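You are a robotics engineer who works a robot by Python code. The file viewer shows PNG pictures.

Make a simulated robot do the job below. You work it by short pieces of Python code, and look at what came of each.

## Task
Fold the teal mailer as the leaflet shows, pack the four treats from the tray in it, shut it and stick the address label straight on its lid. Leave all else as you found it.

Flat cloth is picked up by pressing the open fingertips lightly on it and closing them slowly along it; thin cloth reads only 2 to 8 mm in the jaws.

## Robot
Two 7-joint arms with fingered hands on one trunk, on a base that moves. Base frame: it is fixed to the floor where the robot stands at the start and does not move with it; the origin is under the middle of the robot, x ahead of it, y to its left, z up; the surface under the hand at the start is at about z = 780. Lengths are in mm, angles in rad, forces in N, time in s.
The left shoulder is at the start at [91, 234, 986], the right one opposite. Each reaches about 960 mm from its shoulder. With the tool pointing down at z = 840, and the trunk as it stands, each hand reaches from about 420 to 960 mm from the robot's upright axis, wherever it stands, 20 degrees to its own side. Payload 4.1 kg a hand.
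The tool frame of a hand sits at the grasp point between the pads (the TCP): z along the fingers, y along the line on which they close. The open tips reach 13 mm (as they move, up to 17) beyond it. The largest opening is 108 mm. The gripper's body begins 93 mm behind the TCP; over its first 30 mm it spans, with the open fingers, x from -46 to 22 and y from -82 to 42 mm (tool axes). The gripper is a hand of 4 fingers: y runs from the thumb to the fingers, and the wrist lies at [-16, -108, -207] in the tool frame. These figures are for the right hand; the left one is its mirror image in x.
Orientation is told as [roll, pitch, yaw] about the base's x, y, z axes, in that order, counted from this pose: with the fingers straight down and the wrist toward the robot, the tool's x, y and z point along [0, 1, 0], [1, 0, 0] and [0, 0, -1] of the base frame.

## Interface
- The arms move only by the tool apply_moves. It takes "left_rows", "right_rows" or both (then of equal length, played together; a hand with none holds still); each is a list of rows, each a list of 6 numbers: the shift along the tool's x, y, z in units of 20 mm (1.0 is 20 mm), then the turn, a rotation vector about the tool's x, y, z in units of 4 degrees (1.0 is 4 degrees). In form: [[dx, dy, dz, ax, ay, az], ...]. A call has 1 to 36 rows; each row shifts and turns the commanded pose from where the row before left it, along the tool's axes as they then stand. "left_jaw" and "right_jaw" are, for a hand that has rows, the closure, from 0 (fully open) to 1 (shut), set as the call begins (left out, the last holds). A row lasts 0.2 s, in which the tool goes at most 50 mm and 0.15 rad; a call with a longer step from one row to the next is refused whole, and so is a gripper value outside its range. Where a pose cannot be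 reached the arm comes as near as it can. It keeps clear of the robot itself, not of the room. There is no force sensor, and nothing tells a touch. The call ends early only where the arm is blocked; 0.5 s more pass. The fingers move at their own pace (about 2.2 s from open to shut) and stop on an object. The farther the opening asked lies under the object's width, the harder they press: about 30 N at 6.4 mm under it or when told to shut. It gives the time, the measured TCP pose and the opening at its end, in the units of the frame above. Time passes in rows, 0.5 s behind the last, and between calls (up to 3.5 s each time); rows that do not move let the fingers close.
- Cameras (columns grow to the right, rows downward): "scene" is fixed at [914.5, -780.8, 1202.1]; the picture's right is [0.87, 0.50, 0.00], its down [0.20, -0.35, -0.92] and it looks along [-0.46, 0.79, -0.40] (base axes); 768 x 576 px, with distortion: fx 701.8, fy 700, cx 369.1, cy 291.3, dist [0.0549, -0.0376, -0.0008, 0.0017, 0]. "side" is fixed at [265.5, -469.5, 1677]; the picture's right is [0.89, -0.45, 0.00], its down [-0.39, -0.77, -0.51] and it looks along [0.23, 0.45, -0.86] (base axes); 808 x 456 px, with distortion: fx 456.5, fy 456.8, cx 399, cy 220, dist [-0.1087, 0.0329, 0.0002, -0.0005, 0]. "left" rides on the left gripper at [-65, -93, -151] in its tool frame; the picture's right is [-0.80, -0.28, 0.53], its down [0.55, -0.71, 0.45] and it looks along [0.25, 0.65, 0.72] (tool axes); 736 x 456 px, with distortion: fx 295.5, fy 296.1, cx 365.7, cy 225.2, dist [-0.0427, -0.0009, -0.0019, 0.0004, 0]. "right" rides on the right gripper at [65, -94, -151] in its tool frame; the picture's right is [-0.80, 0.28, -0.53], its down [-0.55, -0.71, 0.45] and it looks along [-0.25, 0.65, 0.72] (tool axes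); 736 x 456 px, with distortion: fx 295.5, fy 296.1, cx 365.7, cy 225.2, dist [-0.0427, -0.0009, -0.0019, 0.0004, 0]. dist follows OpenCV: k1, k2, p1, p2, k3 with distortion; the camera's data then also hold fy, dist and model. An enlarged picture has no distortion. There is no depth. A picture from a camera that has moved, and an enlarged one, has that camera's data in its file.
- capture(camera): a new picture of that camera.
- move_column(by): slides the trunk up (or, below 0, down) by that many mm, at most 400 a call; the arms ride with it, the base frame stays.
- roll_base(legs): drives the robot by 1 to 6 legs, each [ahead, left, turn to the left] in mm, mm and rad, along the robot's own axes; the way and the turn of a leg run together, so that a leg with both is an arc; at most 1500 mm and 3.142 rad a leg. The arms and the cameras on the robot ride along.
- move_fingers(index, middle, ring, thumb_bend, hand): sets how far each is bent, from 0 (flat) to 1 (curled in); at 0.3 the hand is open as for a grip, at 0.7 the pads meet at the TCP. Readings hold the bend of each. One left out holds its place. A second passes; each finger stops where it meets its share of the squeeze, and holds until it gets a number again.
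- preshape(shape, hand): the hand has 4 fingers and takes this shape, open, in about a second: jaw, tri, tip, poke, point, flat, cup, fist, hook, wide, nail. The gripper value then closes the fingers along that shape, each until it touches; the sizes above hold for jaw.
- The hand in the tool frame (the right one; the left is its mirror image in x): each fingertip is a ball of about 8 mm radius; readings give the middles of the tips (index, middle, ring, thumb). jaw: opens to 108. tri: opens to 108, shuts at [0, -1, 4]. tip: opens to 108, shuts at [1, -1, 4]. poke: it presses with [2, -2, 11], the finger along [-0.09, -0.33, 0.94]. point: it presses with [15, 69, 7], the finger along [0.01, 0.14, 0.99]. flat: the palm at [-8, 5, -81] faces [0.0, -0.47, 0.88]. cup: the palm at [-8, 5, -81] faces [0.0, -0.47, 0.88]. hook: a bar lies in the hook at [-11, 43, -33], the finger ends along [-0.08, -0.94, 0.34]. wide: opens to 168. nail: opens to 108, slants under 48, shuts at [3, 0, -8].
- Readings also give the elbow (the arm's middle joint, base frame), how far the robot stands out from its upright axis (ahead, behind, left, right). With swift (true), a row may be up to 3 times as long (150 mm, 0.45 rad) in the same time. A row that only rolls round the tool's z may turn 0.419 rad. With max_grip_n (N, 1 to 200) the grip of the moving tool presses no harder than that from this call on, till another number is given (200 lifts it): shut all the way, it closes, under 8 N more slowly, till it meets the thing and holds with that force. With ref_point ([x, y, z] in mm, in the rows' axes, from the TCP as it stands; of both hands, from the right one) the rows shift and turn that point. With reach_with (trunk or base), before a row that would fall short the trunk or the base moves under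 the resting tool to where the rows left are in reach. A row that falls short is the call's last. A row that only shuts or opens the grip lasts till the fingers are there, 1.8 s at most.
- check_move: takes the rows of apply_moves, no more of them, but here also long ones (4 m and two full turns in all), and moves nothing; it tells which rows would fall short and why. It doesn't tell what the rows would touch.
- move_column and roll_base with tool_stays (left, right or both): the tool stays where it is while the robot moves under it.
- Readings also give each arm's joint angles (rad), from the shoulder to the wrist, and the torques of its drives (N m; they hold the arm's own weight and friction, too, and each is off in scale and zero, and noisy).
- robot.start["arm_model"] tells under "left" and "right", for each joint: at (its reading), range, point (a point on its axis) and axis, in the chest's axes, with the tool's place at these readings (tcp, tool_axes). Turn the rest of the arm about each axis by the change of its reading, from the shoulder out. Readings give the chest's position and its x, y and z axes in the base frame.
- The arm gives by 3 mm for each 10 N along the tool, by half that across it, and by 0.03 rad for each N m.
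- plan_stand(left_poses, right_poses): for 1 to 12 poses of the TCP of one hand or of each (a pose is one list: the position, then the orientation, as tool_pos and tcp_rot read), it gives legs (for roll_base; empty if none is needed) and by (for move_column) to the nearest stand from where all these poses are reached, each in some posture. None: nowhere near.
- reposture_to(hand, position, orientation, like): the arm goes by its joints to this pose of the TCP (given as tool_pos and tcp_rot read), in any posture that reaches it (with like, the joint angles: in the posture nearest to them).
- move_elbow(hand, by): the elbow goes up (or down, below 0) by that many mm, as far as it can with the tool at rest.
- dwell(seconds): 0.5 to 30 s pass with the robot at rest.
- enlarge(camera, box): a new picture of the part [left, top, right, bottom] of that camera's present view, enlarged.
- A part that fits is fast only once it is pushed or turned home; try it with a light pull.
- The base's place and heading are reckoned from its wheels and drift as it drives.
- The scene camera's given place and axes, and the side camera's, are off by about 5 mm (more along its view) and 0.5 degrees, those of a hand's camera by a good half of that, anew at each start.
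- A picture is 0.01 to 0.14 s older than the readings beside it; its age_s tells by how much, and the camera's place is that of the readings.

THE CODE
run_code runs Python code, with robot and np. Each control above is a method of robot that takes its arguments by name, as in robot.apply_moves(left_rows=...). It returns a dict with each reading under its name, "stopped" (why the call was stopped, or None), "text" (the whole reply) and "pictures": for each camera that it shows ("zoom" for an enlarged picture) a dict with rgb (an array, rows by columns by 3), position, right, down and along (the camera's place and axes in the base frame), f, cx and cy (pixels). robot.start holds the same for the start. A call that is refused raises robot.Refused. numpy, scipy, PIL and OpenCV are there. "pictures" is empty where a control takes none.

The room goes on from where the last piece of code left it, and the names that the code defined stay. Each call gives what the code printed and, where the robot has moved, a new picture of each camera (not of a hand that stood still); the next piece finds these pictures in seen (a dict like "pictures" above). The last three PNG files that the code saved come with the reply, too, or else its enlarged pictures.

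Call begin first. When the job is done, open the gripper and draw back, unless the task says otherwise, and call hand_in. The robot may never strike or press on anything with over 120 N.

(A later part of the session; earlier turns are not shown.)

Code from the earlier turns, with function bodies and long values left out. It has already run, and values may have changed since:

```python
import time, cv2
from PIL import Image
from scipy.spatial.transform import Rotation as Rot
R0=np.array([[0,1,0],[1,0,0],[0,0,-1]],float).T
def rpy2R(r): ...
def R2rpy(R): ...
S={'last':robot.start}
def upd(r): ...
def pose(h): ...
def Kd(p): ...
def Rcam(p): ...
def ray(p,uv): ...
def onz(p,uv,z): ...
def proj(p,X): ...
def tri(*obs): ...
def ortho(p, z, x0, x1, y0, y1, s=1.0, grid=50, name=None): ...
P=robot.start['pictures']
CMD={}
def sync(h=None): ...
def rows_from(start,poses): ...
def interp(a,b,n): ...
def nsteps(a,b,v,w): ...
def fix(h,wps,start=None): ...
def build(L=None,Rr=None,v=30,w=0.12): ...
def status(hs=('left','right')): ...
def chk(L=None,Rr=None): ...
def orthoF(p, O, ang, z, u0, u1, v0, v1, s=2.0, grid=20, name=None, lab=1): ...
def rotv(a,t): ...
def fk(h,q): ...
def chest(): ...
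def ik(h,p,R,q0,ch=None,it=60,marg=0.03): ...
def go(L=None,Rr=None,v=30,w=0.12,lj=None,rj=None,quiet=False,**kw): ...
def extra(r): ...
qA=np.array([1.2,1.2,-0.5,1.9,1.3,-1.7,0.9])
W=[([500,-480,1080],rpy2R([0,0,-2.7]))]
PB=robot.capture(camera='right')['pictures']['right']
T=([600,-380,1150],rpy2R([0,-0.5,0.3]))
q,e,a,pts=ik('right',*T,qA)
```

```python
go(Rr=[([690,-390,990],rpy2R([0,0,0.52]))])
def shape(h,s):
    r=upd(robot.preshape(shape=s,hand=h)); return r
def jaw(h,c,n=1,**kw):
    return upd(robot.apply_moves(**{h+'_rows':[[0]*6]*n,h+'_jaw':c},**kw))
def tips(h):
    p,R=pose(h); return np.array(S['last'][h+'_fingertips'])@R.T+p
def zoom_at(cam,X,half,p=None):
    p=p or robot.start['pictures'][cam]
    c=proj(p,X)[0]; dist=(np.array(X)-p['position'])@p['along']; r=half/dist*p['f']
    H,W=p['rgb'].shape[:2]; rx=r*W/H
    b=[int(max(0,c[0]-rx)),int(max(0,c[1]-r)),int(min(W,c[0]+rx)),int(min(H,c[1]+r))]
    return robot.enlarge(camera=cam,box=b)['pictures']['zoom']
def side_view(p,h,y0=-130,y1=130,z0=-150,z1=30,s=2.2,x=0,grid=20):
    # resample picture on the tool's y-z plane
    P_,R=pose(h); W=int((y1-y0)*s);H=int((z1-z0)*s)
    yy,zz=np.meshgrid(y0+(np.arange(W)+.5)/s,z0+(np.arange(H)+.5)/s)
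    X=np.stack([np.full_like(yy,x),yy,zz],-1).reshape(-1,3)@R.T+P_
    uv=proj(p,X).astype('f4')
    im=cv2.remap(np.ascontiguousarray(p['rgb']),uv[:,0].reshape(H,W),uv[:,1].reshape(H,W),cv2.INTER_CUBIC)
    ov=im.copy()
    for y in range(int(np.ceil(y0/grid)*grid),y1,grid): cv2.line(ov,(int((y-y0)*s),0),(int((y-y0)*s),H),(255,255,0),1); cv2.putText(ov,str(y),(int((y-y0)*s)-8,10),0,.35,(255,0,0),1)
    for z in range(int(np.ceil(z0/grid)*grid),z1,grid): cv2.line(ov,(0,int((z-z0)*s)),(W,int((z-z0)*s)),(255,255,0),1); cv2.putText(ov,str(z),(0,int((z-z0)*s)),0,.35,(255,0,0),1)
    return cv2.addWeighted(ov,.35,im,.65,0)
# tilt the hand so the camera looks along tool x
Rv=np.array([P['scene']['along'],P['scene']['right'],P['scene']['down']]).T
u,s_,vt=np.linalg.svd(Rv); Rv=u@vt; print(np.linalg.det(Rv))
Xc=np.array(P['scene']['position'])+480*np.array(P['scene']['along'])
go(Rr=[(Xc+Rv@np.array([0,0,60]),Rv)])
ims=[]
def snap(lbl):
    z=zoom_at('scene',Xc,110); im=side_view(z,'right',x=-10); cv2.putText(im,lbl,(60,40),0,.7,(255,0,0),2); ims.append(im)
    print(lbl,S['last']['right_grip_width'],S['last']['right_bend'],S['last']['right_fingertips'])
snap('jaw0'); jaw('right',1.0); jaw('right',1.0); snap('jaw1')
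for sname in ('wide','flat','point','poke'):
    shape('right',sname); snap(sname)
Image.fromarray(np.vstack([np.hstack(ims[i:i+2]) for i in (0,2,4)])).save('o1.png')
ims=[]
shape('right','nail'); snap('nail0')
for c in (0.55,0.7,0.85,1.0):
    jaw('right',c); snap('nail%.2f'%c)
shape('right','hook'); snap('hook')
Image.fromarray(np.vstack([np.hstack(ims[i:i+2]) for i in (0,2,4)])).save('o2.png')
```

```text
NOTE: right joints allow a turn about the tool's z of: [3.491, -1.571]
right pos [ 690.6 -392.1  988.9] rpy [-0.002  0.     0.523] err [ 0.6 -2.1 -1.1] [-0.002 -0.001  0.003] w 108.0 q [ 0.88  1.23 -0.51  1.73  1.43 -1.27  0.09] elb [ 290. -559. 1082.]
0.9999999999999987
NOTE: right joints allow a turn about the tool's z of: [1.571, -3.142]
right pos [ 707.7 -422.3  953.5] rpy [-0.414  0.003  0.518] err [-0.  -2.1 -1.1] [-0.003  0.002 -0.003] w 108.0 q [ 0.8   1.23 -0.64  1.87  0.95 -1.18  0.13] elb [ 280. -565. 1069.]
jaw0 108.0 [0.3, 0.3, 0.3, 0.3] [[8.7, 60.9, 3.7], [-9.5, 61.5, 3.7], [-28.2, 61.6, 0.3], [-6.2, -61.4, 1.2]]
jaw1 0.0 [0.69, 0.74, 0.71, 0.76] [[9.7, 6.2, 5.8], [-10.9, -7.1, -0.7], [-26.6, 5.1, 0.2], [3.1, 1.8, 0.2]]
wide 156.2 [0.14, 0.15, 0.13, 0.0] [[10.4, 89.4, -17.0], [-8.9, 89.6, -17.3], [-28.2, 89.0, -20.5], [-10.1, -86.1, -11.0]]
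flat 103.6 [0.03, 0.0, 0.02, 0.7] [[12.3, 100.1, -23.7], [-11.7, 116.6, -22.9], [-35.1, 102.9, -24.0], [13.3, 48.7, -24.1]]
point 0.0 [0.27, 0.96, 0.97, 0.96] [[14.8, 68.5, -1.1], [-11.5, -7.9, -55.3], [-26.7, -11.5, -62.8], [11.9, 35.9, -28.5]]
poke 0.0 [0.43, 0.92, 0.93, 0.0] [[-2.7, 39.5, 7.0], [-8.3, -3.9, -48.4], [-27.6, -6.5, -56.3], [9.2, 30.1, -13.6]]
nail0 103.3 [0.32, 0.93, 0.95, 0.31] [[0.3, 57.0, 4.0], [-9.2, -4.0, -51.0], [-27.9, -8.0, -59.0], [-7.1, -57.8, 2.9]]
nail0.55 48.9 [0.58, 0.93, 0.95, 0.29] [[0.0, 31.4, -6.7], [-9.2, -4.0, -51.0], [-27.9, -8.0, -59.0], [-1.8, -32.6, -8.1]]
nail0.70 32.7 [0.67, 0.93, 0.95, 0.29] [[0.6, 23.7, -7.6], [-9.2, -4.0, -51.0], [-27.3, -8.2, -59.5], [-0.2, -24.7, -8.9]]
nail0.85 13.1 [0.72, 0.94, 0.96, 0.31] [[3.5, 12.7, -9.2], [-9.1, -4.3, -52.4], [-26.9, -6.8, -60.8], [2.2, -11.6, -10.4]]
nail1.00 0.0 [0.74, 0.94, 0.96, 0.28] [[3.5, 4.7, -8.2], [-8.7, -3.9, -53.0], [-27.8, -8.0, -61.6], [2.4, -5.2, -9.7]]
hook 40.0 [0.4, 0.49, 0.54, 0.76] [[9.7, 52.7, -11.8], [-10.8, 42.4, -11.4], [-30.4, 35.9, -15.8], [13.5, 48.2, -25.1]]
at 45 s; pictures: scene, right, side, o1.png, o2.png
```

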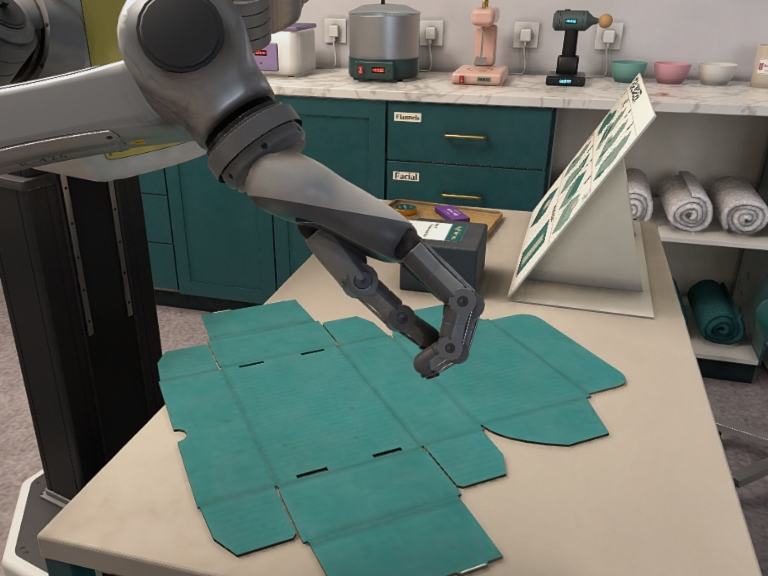

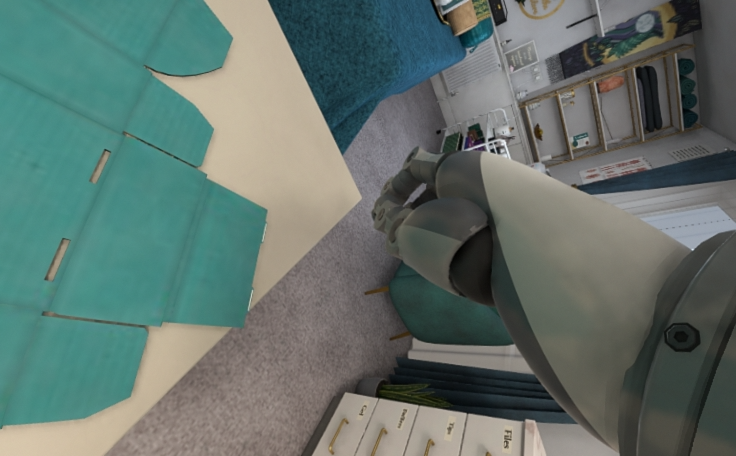

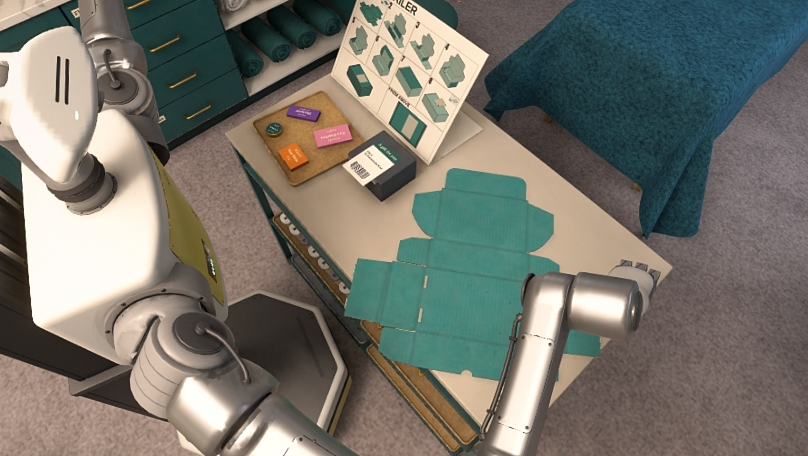

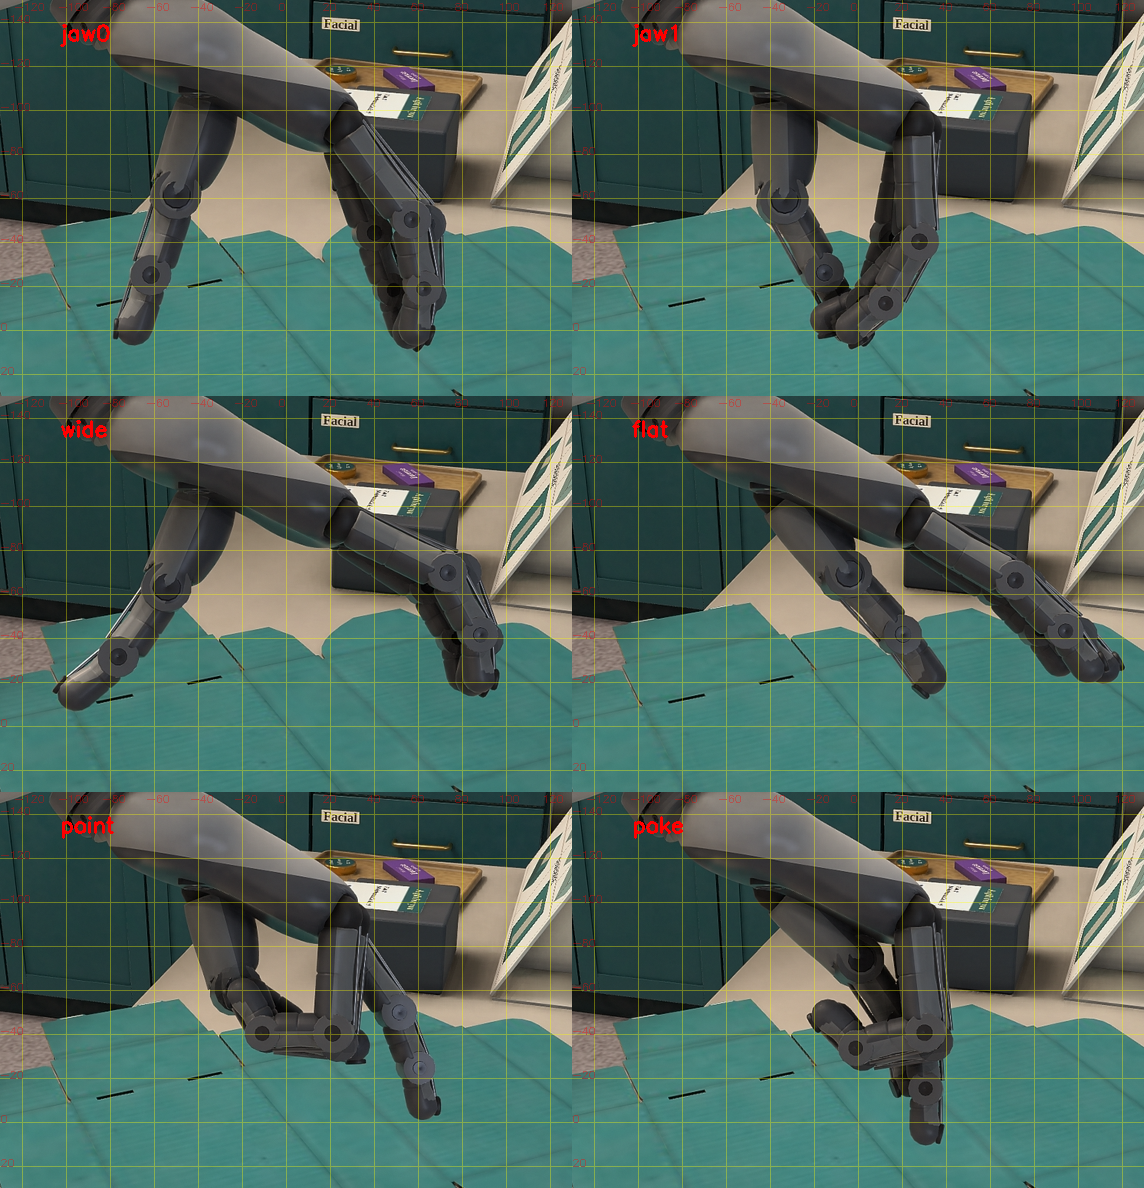

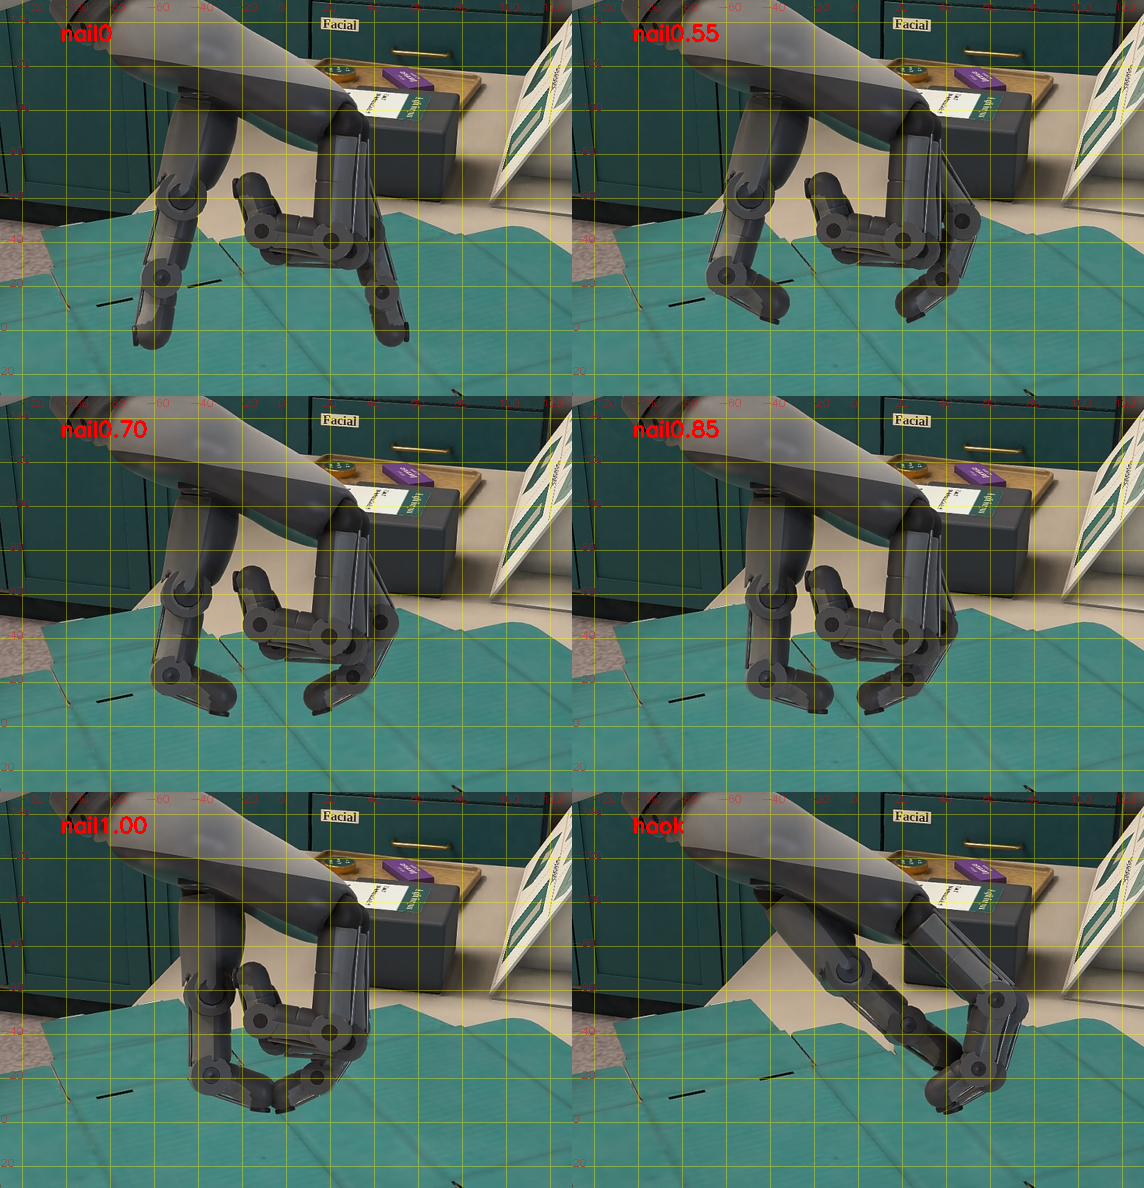

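```python
shape('right','jaw')
go(Rr=[([560,-330,1150],rpy2R([0,-0.2,0.3]))], L=[([560,330,1170],rpy2R([0,-0.2,-0.3]))])
r=upd(robot.roll_base(legs=[[140,-799,0]])); print(extra(r), r['robot x, y, heading'])
if not r['stopped']:
    r=upd(robot.roll_base(legs=[[0,0,0.923]])); print(extra(r), r['robot x, y, heading'])
sync(); status(); print(r['text'])
```

```text
NOTE: left joints allow a turn about the tool's z of: [3.491, -2.793] | right joints allow a turn about the tool's z of: [2.269, -3.665]
left pos [ 559.4  332.9 1171. ] rpy [ 0.004 -0.196 -0.299] err [-0.6  2.9  1. ] [0.005 0.003 0.002] w 107.6 q [ 1.22  1.73 -0.69  2.26  1.56 -1.1   0.72] elb [ 168.  596. 1244.]
right pos [ 559.6 -330.8 1150.7] rpy [-0.002 -0.193  0.296] err [-0.4 -0.8  0.7] [-0.004  0.006 -0.004] w 105.1 q [ 0.83  1.51 -0.21  2.27  1.44 -1.33  0.72] elb [ 214. -599. 1163.]
 [133.3, -783.8, 0.001]
 [137.5, -785.2, 0.915]
left pos [ 210.6 -135.5 1170.4] rpy [ 0.002 -0.199  0.619] err [0. 0. 0.] [0. 0. 0.] w 107.6 q [ 1.22  1.73 -0.69  2.26  1.55 -1.1   0.72] elb [-236. -284. 1243.]
right pos [ 737.9 -535.8 1150.3] rpy [-0.004 -0.192  1.217] err [0. 0. 0.] [0. 0. 0.] w 105.1 q [ 0.83  1.51 -0.21  2.27  1.44 -1.34  0.72] elb [ 739. -976. 1162.]
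clock: 56.4
left_tool_pos: [210.6, -135.5, 1170.4]
left_tcp_rot: [0.002, -0.199, 0.619]
left_grip_width: 107.6
left_shape: jaw
left_bend: [0.3, 0.3, 0.3, 0.3]
left_fingertips: [[-9.5, 60.9, 4.0], [9.5, 62.0, 4.2], [27.9, 61.9, 0.4], [7.3, -60.3, 2.7]]
left_joint angles: [1.22, 1.728, -0.689, 2.262, 1.553, -1.098, 0.723]
left_joint torques: [12.75, 7.06, 7.74, -4.12, -1.31, 0.6, 0.07]
left_elbow: [-235.6, -283.8, 1243.1]
right_tool_pos: [737.9, -535.8, 1150.3]
right_tcp_rot: [-0.004, -0.192, 1.217]
right_grip_width: 105.1
right_shape: jaw
right_bend: [0.31, 0.3, 0.3, 0.32]
right_fingertips: [[8.1, 59.4, 3.7], [-9.9, 61.8, 4.6], [-28.3, 61.4, -0.1], [-7.1, -61.0, 1.9]]
right_joint angles: [0.834, 1.51, -0.209, 2.272, 1.442, -1.335, 0.724]
right_joint torques: [11.76, 9.93, 8.31, -2.32, -1.85, 0.57, 0.03]
right_elbow: [738.8, -975.8, 1161.6]
trunk travel left (down, up): [-626.0, 314.0]
robot x, y, heading: [137.5, -785.2, 0.915]
stands out: [639.0, 289.0, 672.0, 673.0]
chest position: [137.4, -778.4, 1118.5]
chest axes: [[0.6063, 0.7952, -0.0029], [-0.7952, 0.6063, -0.0004], [0.0014, 0.0025, 1.0]]
at 56 s; pictures: scene, right, left, side
```

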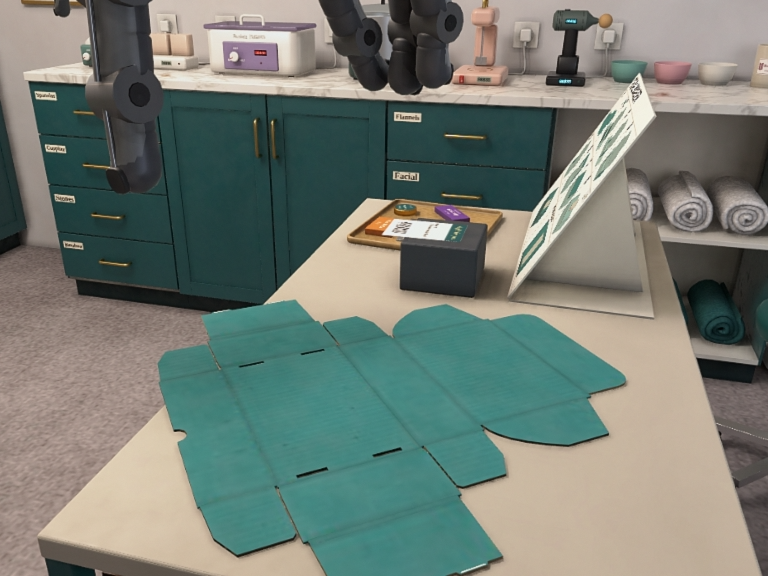

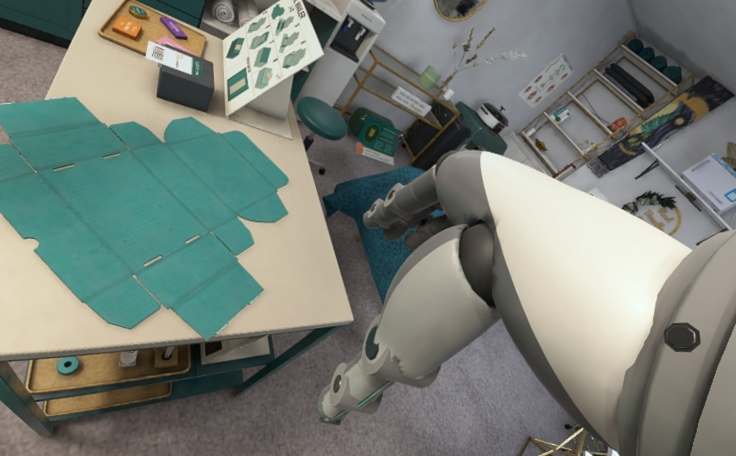

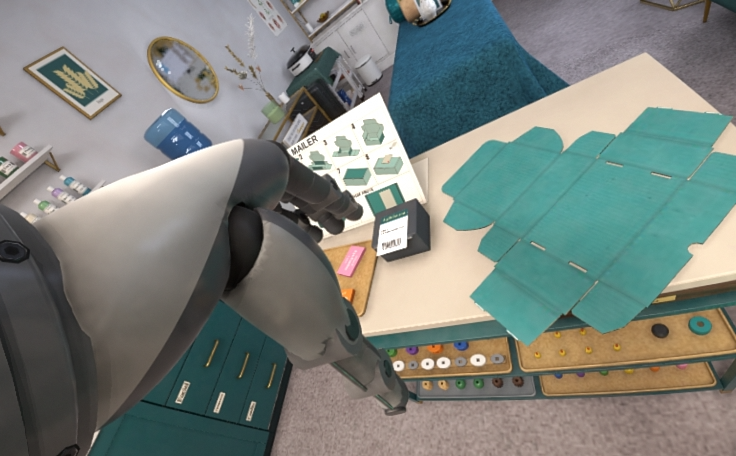

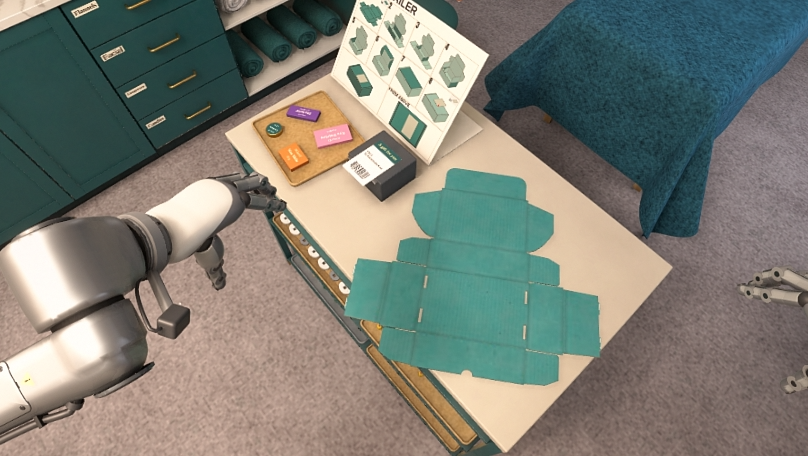

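```python
F=dict(O=np.array([545.,-256,785]),a=np.radians(-37.0))
def FR(): return Rot.from_euler('z',F['a']).as_matrix()
def Wp(u,v=None,z=None):
    x=np.array(u if v is None else [u,v,z],float); return x@FR().T+F['O']
def Wi(X): return (np.array(X,float)-F['O'])@FR()
def Wr(yaw=0,pitch=0,roll=0):
    # degrees; yaw 0: fingers' side away from robot (+v); pitch>0 tips the fingers forward (towards tool +y); roll about the hand's forward axis
    return Rot.from_euler('z',F['a']+np.pi/2+np.radians(yaw)).as_matrix()@Rot.from_euler('y',-np.radians(pitch)).as_matrix()@Rot.from_euler('x',np.radians(roll)).as_matrix()@R0
def W(u,v,z,yaw=0,pitch=0,roll=0,off=(0,0,0)):
    R=Wr(yaw,pitch,roll); return (Wp(u,v,z)-R@np.array(off,float),R)
def extra(r):
    skip=('clock','left_','right_','trunk travel','robot x','stands out','chest ','left joints allow','right joints allow')
    return ' | '.join(l for l in r['text'].split('\n') if not l.startswith(skip))
CAL=[]
def cap(cam):
    r=robot.capture(camera=cam); p=r['pictures'][cam]; p['cam']=cam; return p
CAL+= [cap('scene'),cap('side'),cap('left'),cap('right')]
views=[(190,-40,260,0,0,0),(170,-60,180,20,-5,0),(200,120,220,50,-10,0),(100,-120,200,-15,5,0),(130,20,130,10,-10,0)]
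homeR=(CMD['right']); homeL=CMD['left']
for h,sg in (('right',1),('left',-1)):
    for (u,v,z,y,pi,ro) in views:
        T=W(sg*u,v,z,sg*y,pi,sg*ro)
        ok=go(**{'L' if h=='left' else 'Rr':[T]},quiet=True); upd(robot.dwell(seconds=0.7))
        p=cap(h); p['tool']=pose(h); CAL.append(p); print(h,ok,np.round(Wi(pose(h)[0])))
    go(**{'L' if h=='left' else 'Rr':[W(sg*300,-60,280,sg*15,5)]},quiet=True)
Image.fromarray(np.vstack([np.hstack([cv2.resize(p['rgb'],(552,342)) for p in CAL[i:i+3]]) for i in (2,5,8,11)])).save('o1.png')
```

```text
right True [192. -43. 258.]
right True [171. -61. 181.]
right True [202. 117. 220.]
right True [  99. -122.  200.]
right True [129.  19. 128.]
left True [-187.  -40.  261.]
left True [-167.  -59.  182.]
left True [-199.  121.  218.]
left True [ -97. -118.  199.]
left True [-127.   19.  131.]
at 88 s; pictures: scene, right, left, side, o1.png
```

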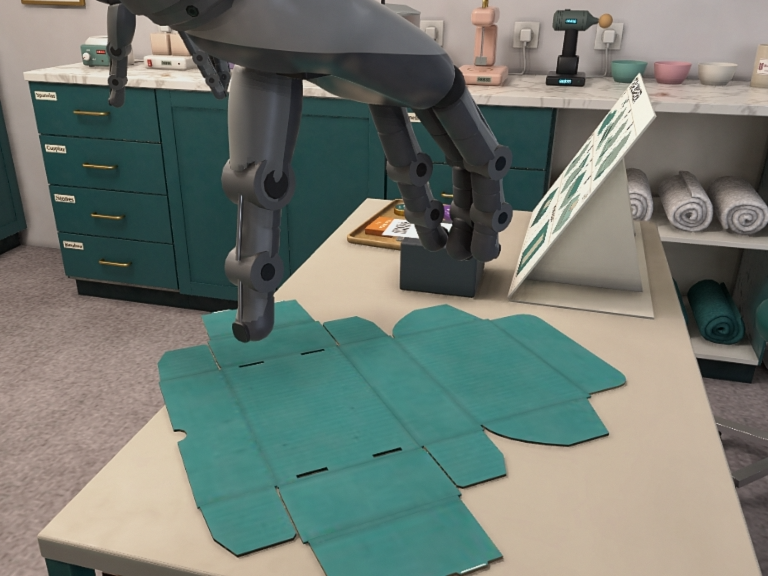

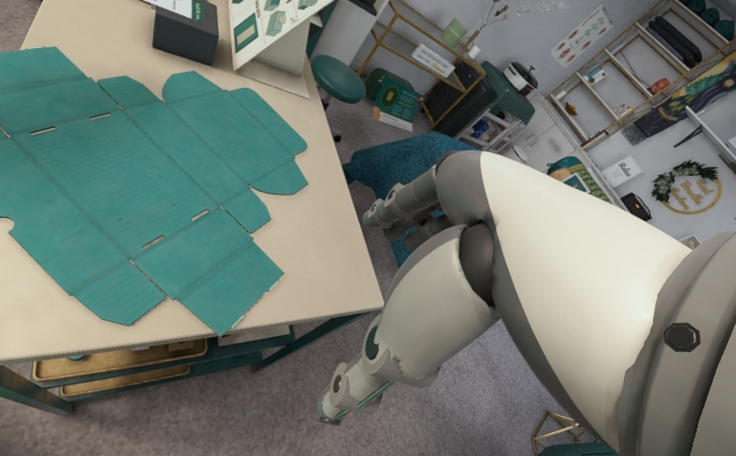

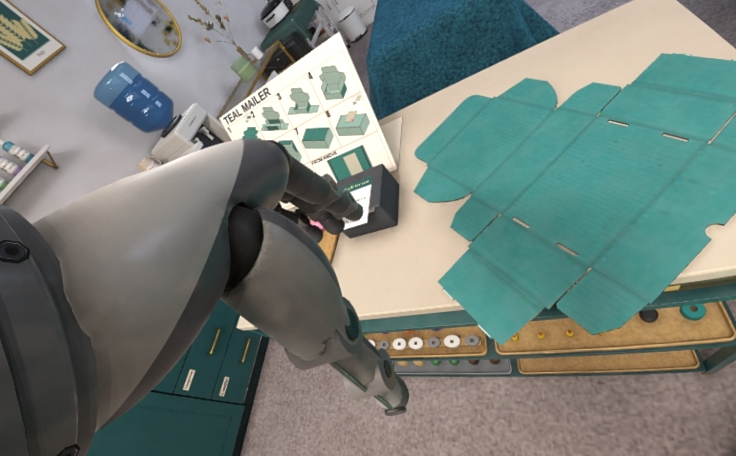

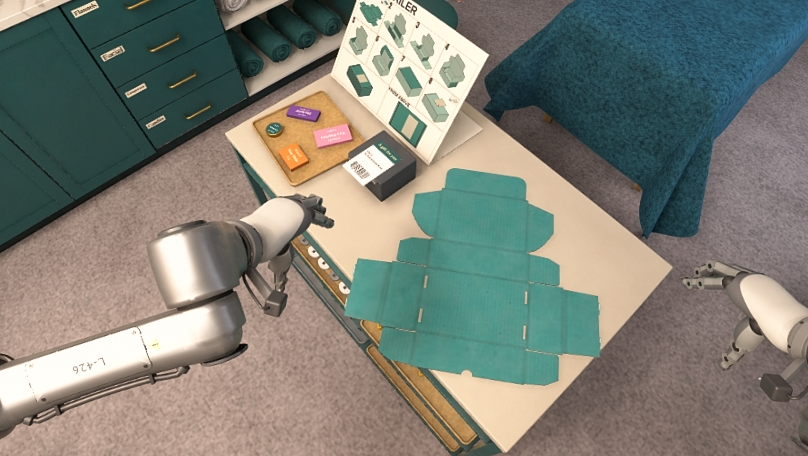

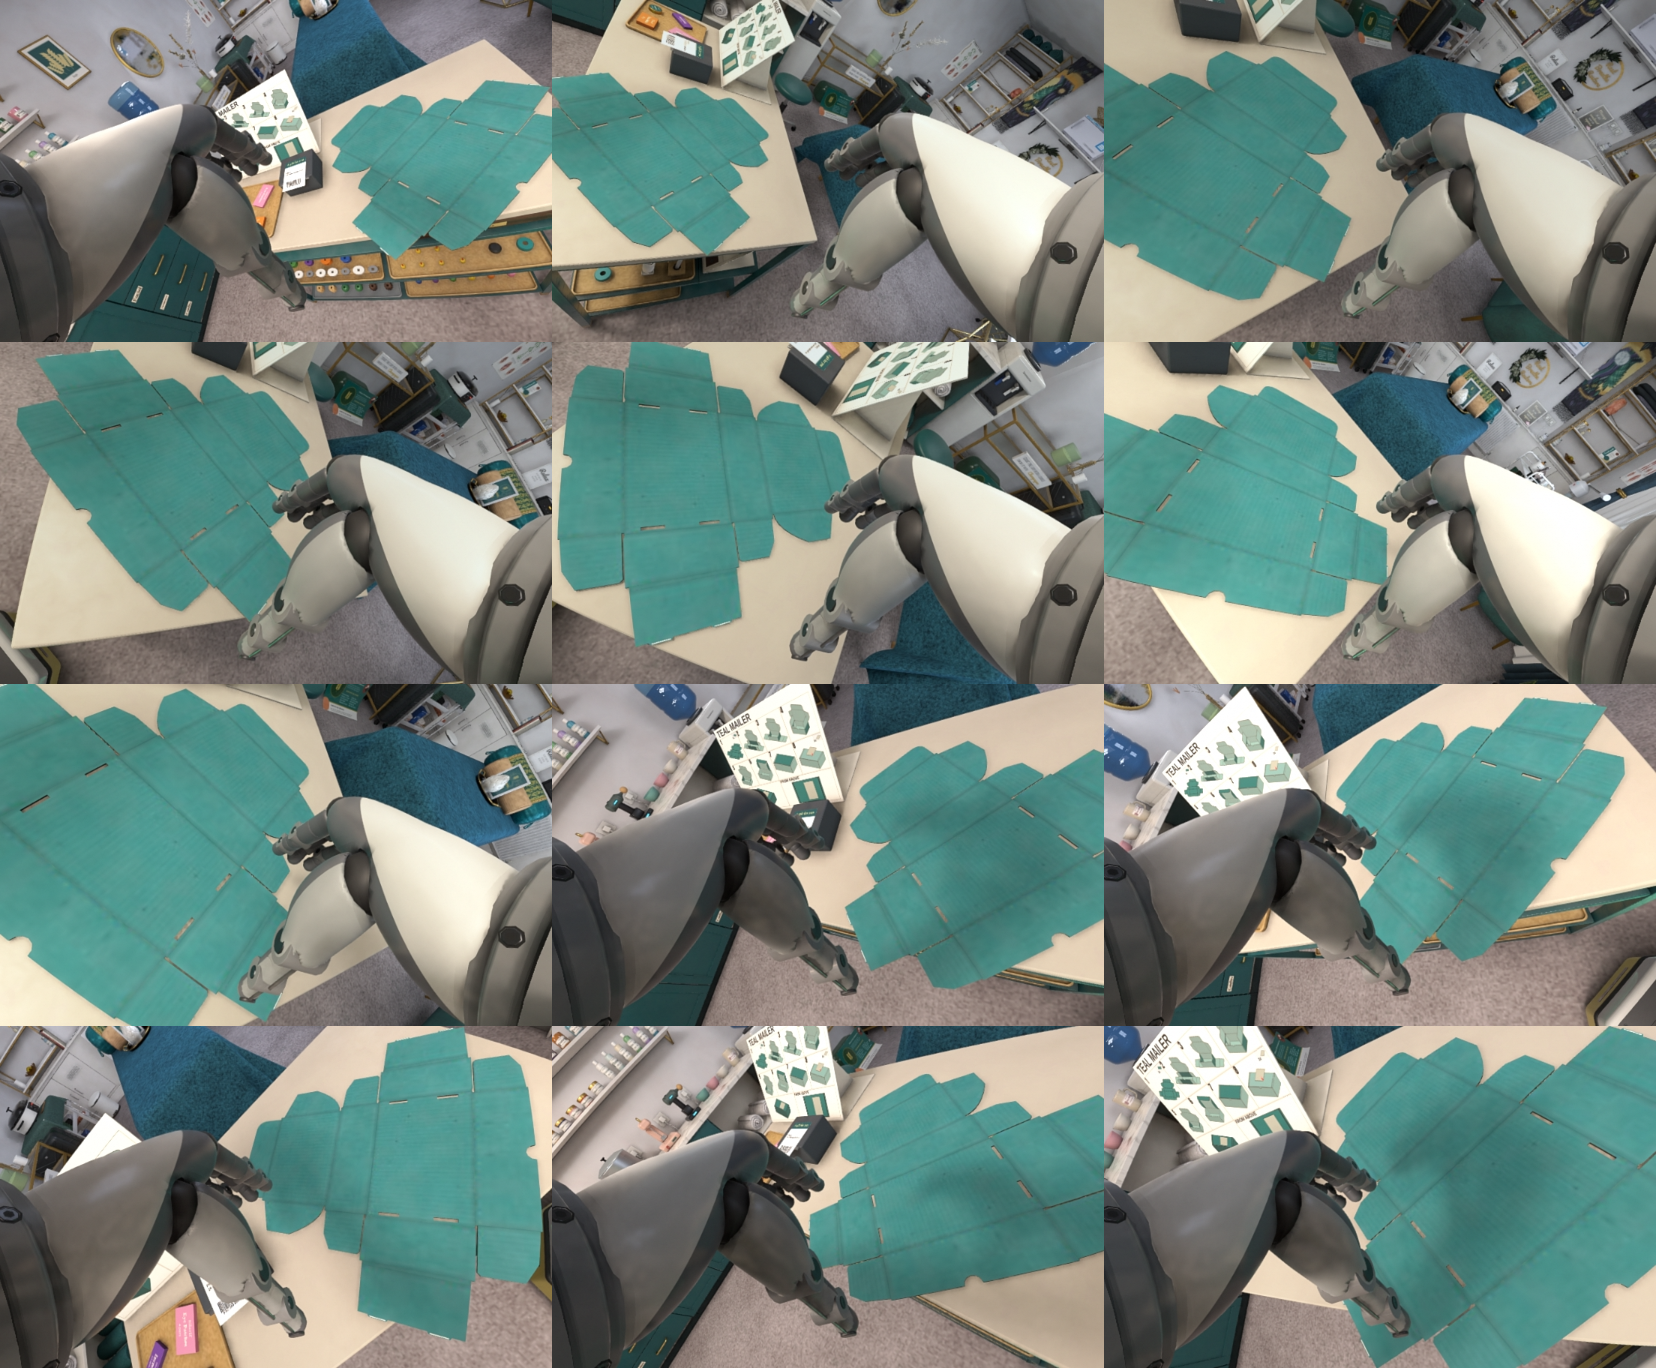

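```python
from scipy.optimize import least_squares
Zs=robot.enlarge(camera='side',box=[335,160,615,395])['pictures']['zoom']; Zs['cam']='side'
def teal(im):
    f=im.astype('f4'); return np.clip((f[...,1]-f[...,0])/(f[...,1]+f[...,0]+20)/0.25,0,1)
O0=np.array([546.15,-255.65]); a0=np.radians(-37.0)
ref=teal(orthoF(Zs,O0,a0,788,-300,300,-180,380,2.0,grid=0))
feat=[(s*u,v) for s in (1,-1) for u,v in [(106,38),(106,-37),(258,65),(258,-65),(183,72),(178,-73),(175,124),(175,-124),(162,251),(162,201),(101,277),(92,338),(108,142),(112,72),(112,-72)]]+[(0,-135)]
def f2w(uv,z): 
    c,s=np.cos(a0),np.sin(a0); return np.array([O0[0]+uv[0]*c-uv[1]*s,O0[1]+uv[0]*s+uv[1]*c,z])
obs=[]
views_=CAL+[Zs]
for k,p in enumerate(views_):
    rgb=orthoF(p,O0,a0,788,-300,300,-180,380,2.0,grid=0); im=teal(rgb); valid=rgb.sum(-1)>0; n=0; ds=[]
    for j,(u,v) in enumerate(feat):
        cx,cy=int((u+300)*2),int((380-v)*2); r=36; sr=36
        if cx-r-sr<0 or cy-r-sr<0 or cx+r+sr>1200 or cy+r+sr>1120: continue
        if not valid[cy-r-10:cy+r+10,cx-r-10:cx+r+10].all(): continue
        m=cv2.matchTemplate(im[cy-r-sr:cy+r+sr,cx-r-sr:cx+r+sr],ref[cy-r:cy+r,cx-r:cx+r],cv2.TM_CCOEFF_NORMED)
        _,mx,_,(ix,iy)=cv2.minMaxLoc(m)
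        if mx<0.85 or ix in(0,2*sr) or iy in (0,2*sr): continue
        dx=(m[iy,ix+1]-m[iy,ix-1])/(2*(2*mx-m[iy,ix+1]-m[iy,ix-1])); dy=(m[iy+1,ix]-m[iy-1,ix])/(2*(2*mx-m[iy+1,ix]-m[iy-1,ix]))
        d=np.array([(ix+dx-sr)/2,-(iy+dy-sr)/2]); ds.append(d)
        obs.append((k,j,proj(p,f2w(np.array([u,v])+d,788))[0])); n+=1
    print(k,p['cam'],n,np.round(np.median(ds,0),1))
cams=['scene','side','left','right']
def corr(p,c):
    q=dict(p); R=Rcam(p); R2=R@Rot.from_rotvec(c[3:]).as_matrix()
    q['position']=np.array(p['position'])+R@c[:3]; q['right'],q['down'],q['along']=R2.T; return q
byv={k:([o[1] for o in obs if o[0]==k],np.array([o[2] for o in obs if o[0]==k])) for k in range(len(views_))}
def res(x):
    C={c:x[6*i:6*i+6]*[1,1,1,.001,.001,.001] for i,c in enumerate(cams)}; z=x[24]; XY=x[25:].reshape(-1,2); out=[]
    for k,p in enumerate(views_):
        js,uv=byv[k]; e=proj(corr(p,C[p['cam']]),np.c_[XY[js],np.full(len(js),z)])-uv
        out.append(e.ravel()*(0.5 if k==len(views_)-1 else 1))
    out.append(x[:12]/np.tile([20,20,20,20,20,20],2)*.7); out.append(x[12:24]/np.tile([3,3,3,5,5,5],2)*.7)
    return np.concatenate(out)
x0=np.r_[np.zeros(24),788,np.array([f2w(f,0)[:2] for f in feat]).ravel()]
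sol=least_squares(res,x0,loss='soft_l1',f_scale=0.7); x=sol.x
print(np.round(x[:24].reshape(4,6),1),x[24],np.sqrt(np.mean(sol.fun**2)),np.median(np.abs(sol.fun)))
CC={c:x[6*i:6*i+6]*[1,1,1,.001,.001,.001] for i,c in enumerate(cams)}
```

```text
0 scene 24 [-9.5  1.5]
1 side 30 [-0.5  0. ]
2 left 22 [-13.   14.5]
3 right 25 [-5.8  8.2]
4 right 24 [-7.3  7.3]
5 right 29 [-5.2  6. ]
6 right 26 [-3.7 11.4]
7 right 26 [-8.7  5.5]
8 right 18 [-8.   7.6]
9 left 17 [-10.4  14.7]
10 left 19 [-9.4 14.6]
11 left 24 [-6.6 14.1]
12 left 18 [-11.9  14.8]
13 left 12 [-8.8 14.8]
14 side 31 [-0.  0.]
[[  2.3  -7.3  18.5 -10.8   6.7  -6.8]
 [ -9.6  -2.   -3.4   7.9  -1.   -8.2]
 [ -0.1   5.7   1.    2.4   7.7  -3.1]
 [  1.9  -4.4   1.5  -0.   -3.8  -5.8]] 784.006149953951 3.308033960159796 0.3046319619645459
at 88 s; pictures: 105_zoom.png
```

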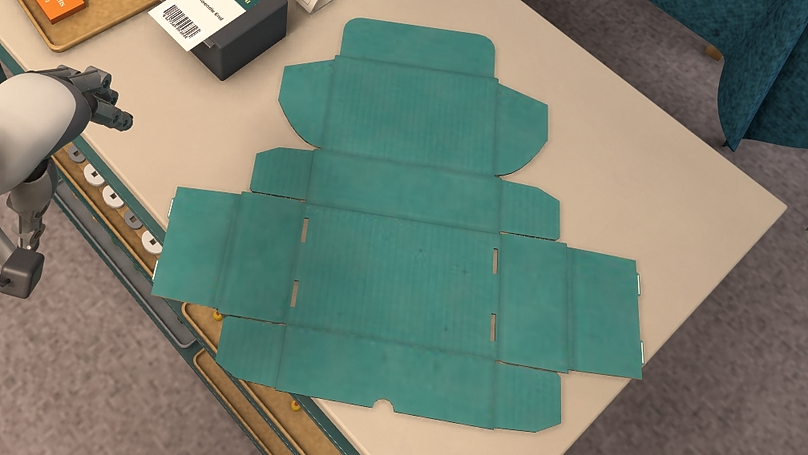

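```python
def C_(p,cam=None): return corr(p,CC[cam or p['cam']])
zt=x[24]
XY=x[25:].reshape(-1,2)
# rigid fit of nominal features
def rigid(A,B):
    ca,cb=A.mean(0),B.mean(0); H=(A-ca).T@(B-cb); th=np.arctan2(H[0,1]-H[1,0],H[0,0]+H[1,1]); R=np.array([[np.cos(th),-np.sin(th)],[np.sin(th),np.cos(th)]]); return cb-R@ca,th
O0,a0=rigid(np.array(feat,float),XY); print(O0,np.degrees(a0))
for rep in range(2):
    ref=teal(orthoF(C_(Zs),O0,a0,zt,-300,300,-180,380,2.0,grid=0)); obs=[]
    for k,p in enumerate(views_):
        pc=C_(p); rgb=orthoF(pc,O0,a0,zt,-300,300,-180,380,2.0,grid=0); im=teal(rgb); valid=rgb.sum(-1)>0; ds=[]
        for j,(u,v) in enumerate(feat):
            cx,cy=int((u+300)*2),int((380-v)*2); r=36; sr=10
            if not valid[cy-r-10:cy+r+10,cx-r-10:cx+r+10].all(): continue
            m=cv2.matchTemplate(im[cy-r-sr:cy+r+sr,cx-r-sr:cx+r+sr],ref[cy-r:cy+r,cx-r:cx+r],cv2.TM_CCOEFF_NORMED)
            _,mx,_,(ix,iy)=cv2.minMaxLoc(m)
            if mx<0.88 or ix in(0,2*sr) or iy in (0,2*sr): continue
            dx=(m[iy,ix+1]-m[iy,ix-1])/(2*(2*mx-m[iy,ix+1]-m[iy,ix-1])); dy=(m[iy+1,ix]-m[iy-1,ix])/(2*(2*mx-m[iy+1,ix]-m[iy-1,ix]))
            d=np.array([(ix+dx-sr)/2,-(iy+dy-sr)/2]); ds.append(d)
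            obs.append((k,j,proj(pc,f2w(np.array([u,v])+d,zt))[0]))
        if rep: print(k,p['cam'],len(ds),np.round(np.median(ds,0),1),np.round(np.std(ds,0),1))
    byv={k:([o[1] for o in obs if o[0]==k],np.array([o[2] for o in obs if o[0]==k])) for k in range(len(views_))}
    x0=np.r_[x[:25],np.array([f2w(f,0)[:2] for f in feat]).ravel()]
    sol=least_squares(res,x0,loss='soft_l1',f_scale=0.5); x=sol.x
    CC={c:x[6*i:6*i+6]*[1,1,1,.001,.001,.001] for i,c in enumerate(cams)}; zt=x[24]
    O0,a0=rigid(np.array(feat,float),x[25:].reshape(-1,2))
    print(np.round(x[:24].reshape(4,6),1),x[24],np.sqrt(np.mean(sol.fun**2)),O0,np.degrees(a0))
orthoF(C_(Zs),O0,a0,zt,-280,280,-160,360,2.0,name='o1.png')
```

```text
[ 545.98447491 -241.09574186] -36.59808614074373
[[  3.   -7.6  21.8 -11.3   6.4  -5.4]
 [-11.5  -3.    0.5   6.8   1.6  -7.1]
 [ -0.2   5.6   2.3   3.6   9.5  -0.9]
 [  1.2  -5.    2.5  -1.1  -3.7  -4.8]] 784.357154452391 0.45365750583975645 [ 545.59147725 -240.78847285] -36.69061010413893
0 scene 24 [-0.2 -0. ] [0.5 0.3]
1 side 31 [-0.5  0. ] [0.7 0.3]
2 left 26 [-2.2 -1.6] [0.8 0.3]
3 right 27 [-0.6 -0.2] [0.6 0.3]
4 right 24 [-0.3  0.3] [0.6 0.6]
5 right 24 [-0.1 -1. ] [0.2 0.3]
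6 right 26 [0.4 0.6] [0.2 0.6]
7 right 25 [0.1 0.7] [0.3 0.5]
8 right 18 [-1.4  0.6] [0.4 0.2]
9 left 26 [0.4 0.1] [0.7 0.4]
10 left 27 [-1.   0.4] [0.5 0.4]
11 left 28 [ 0.4 -0.1] [0.4 0.3]
12 left 25 [-1.   0.7] [0.5 0.6]
13 left 19 [-0.1 -0.2] [0.4 0.3]
14 side 31 [ 0. -0.] [0. 0.]
[[  3.1  -7.8  21.5 -11.4   6.3  -5.4]
 [-11.9  -2.4   0.4   7.4   1.9  -7.4]
 [ -0.2   5.6   2.1   3.7   9.3  -1.2]
 [  1.3  -5.1   2.3  -0.9  -3.7  -4.8]] 784.5357002418361 0.4532396758495628 [ 545.39057784 -240.62612193] -36.68270630859134
at 88 s; pictures: o1.png
```

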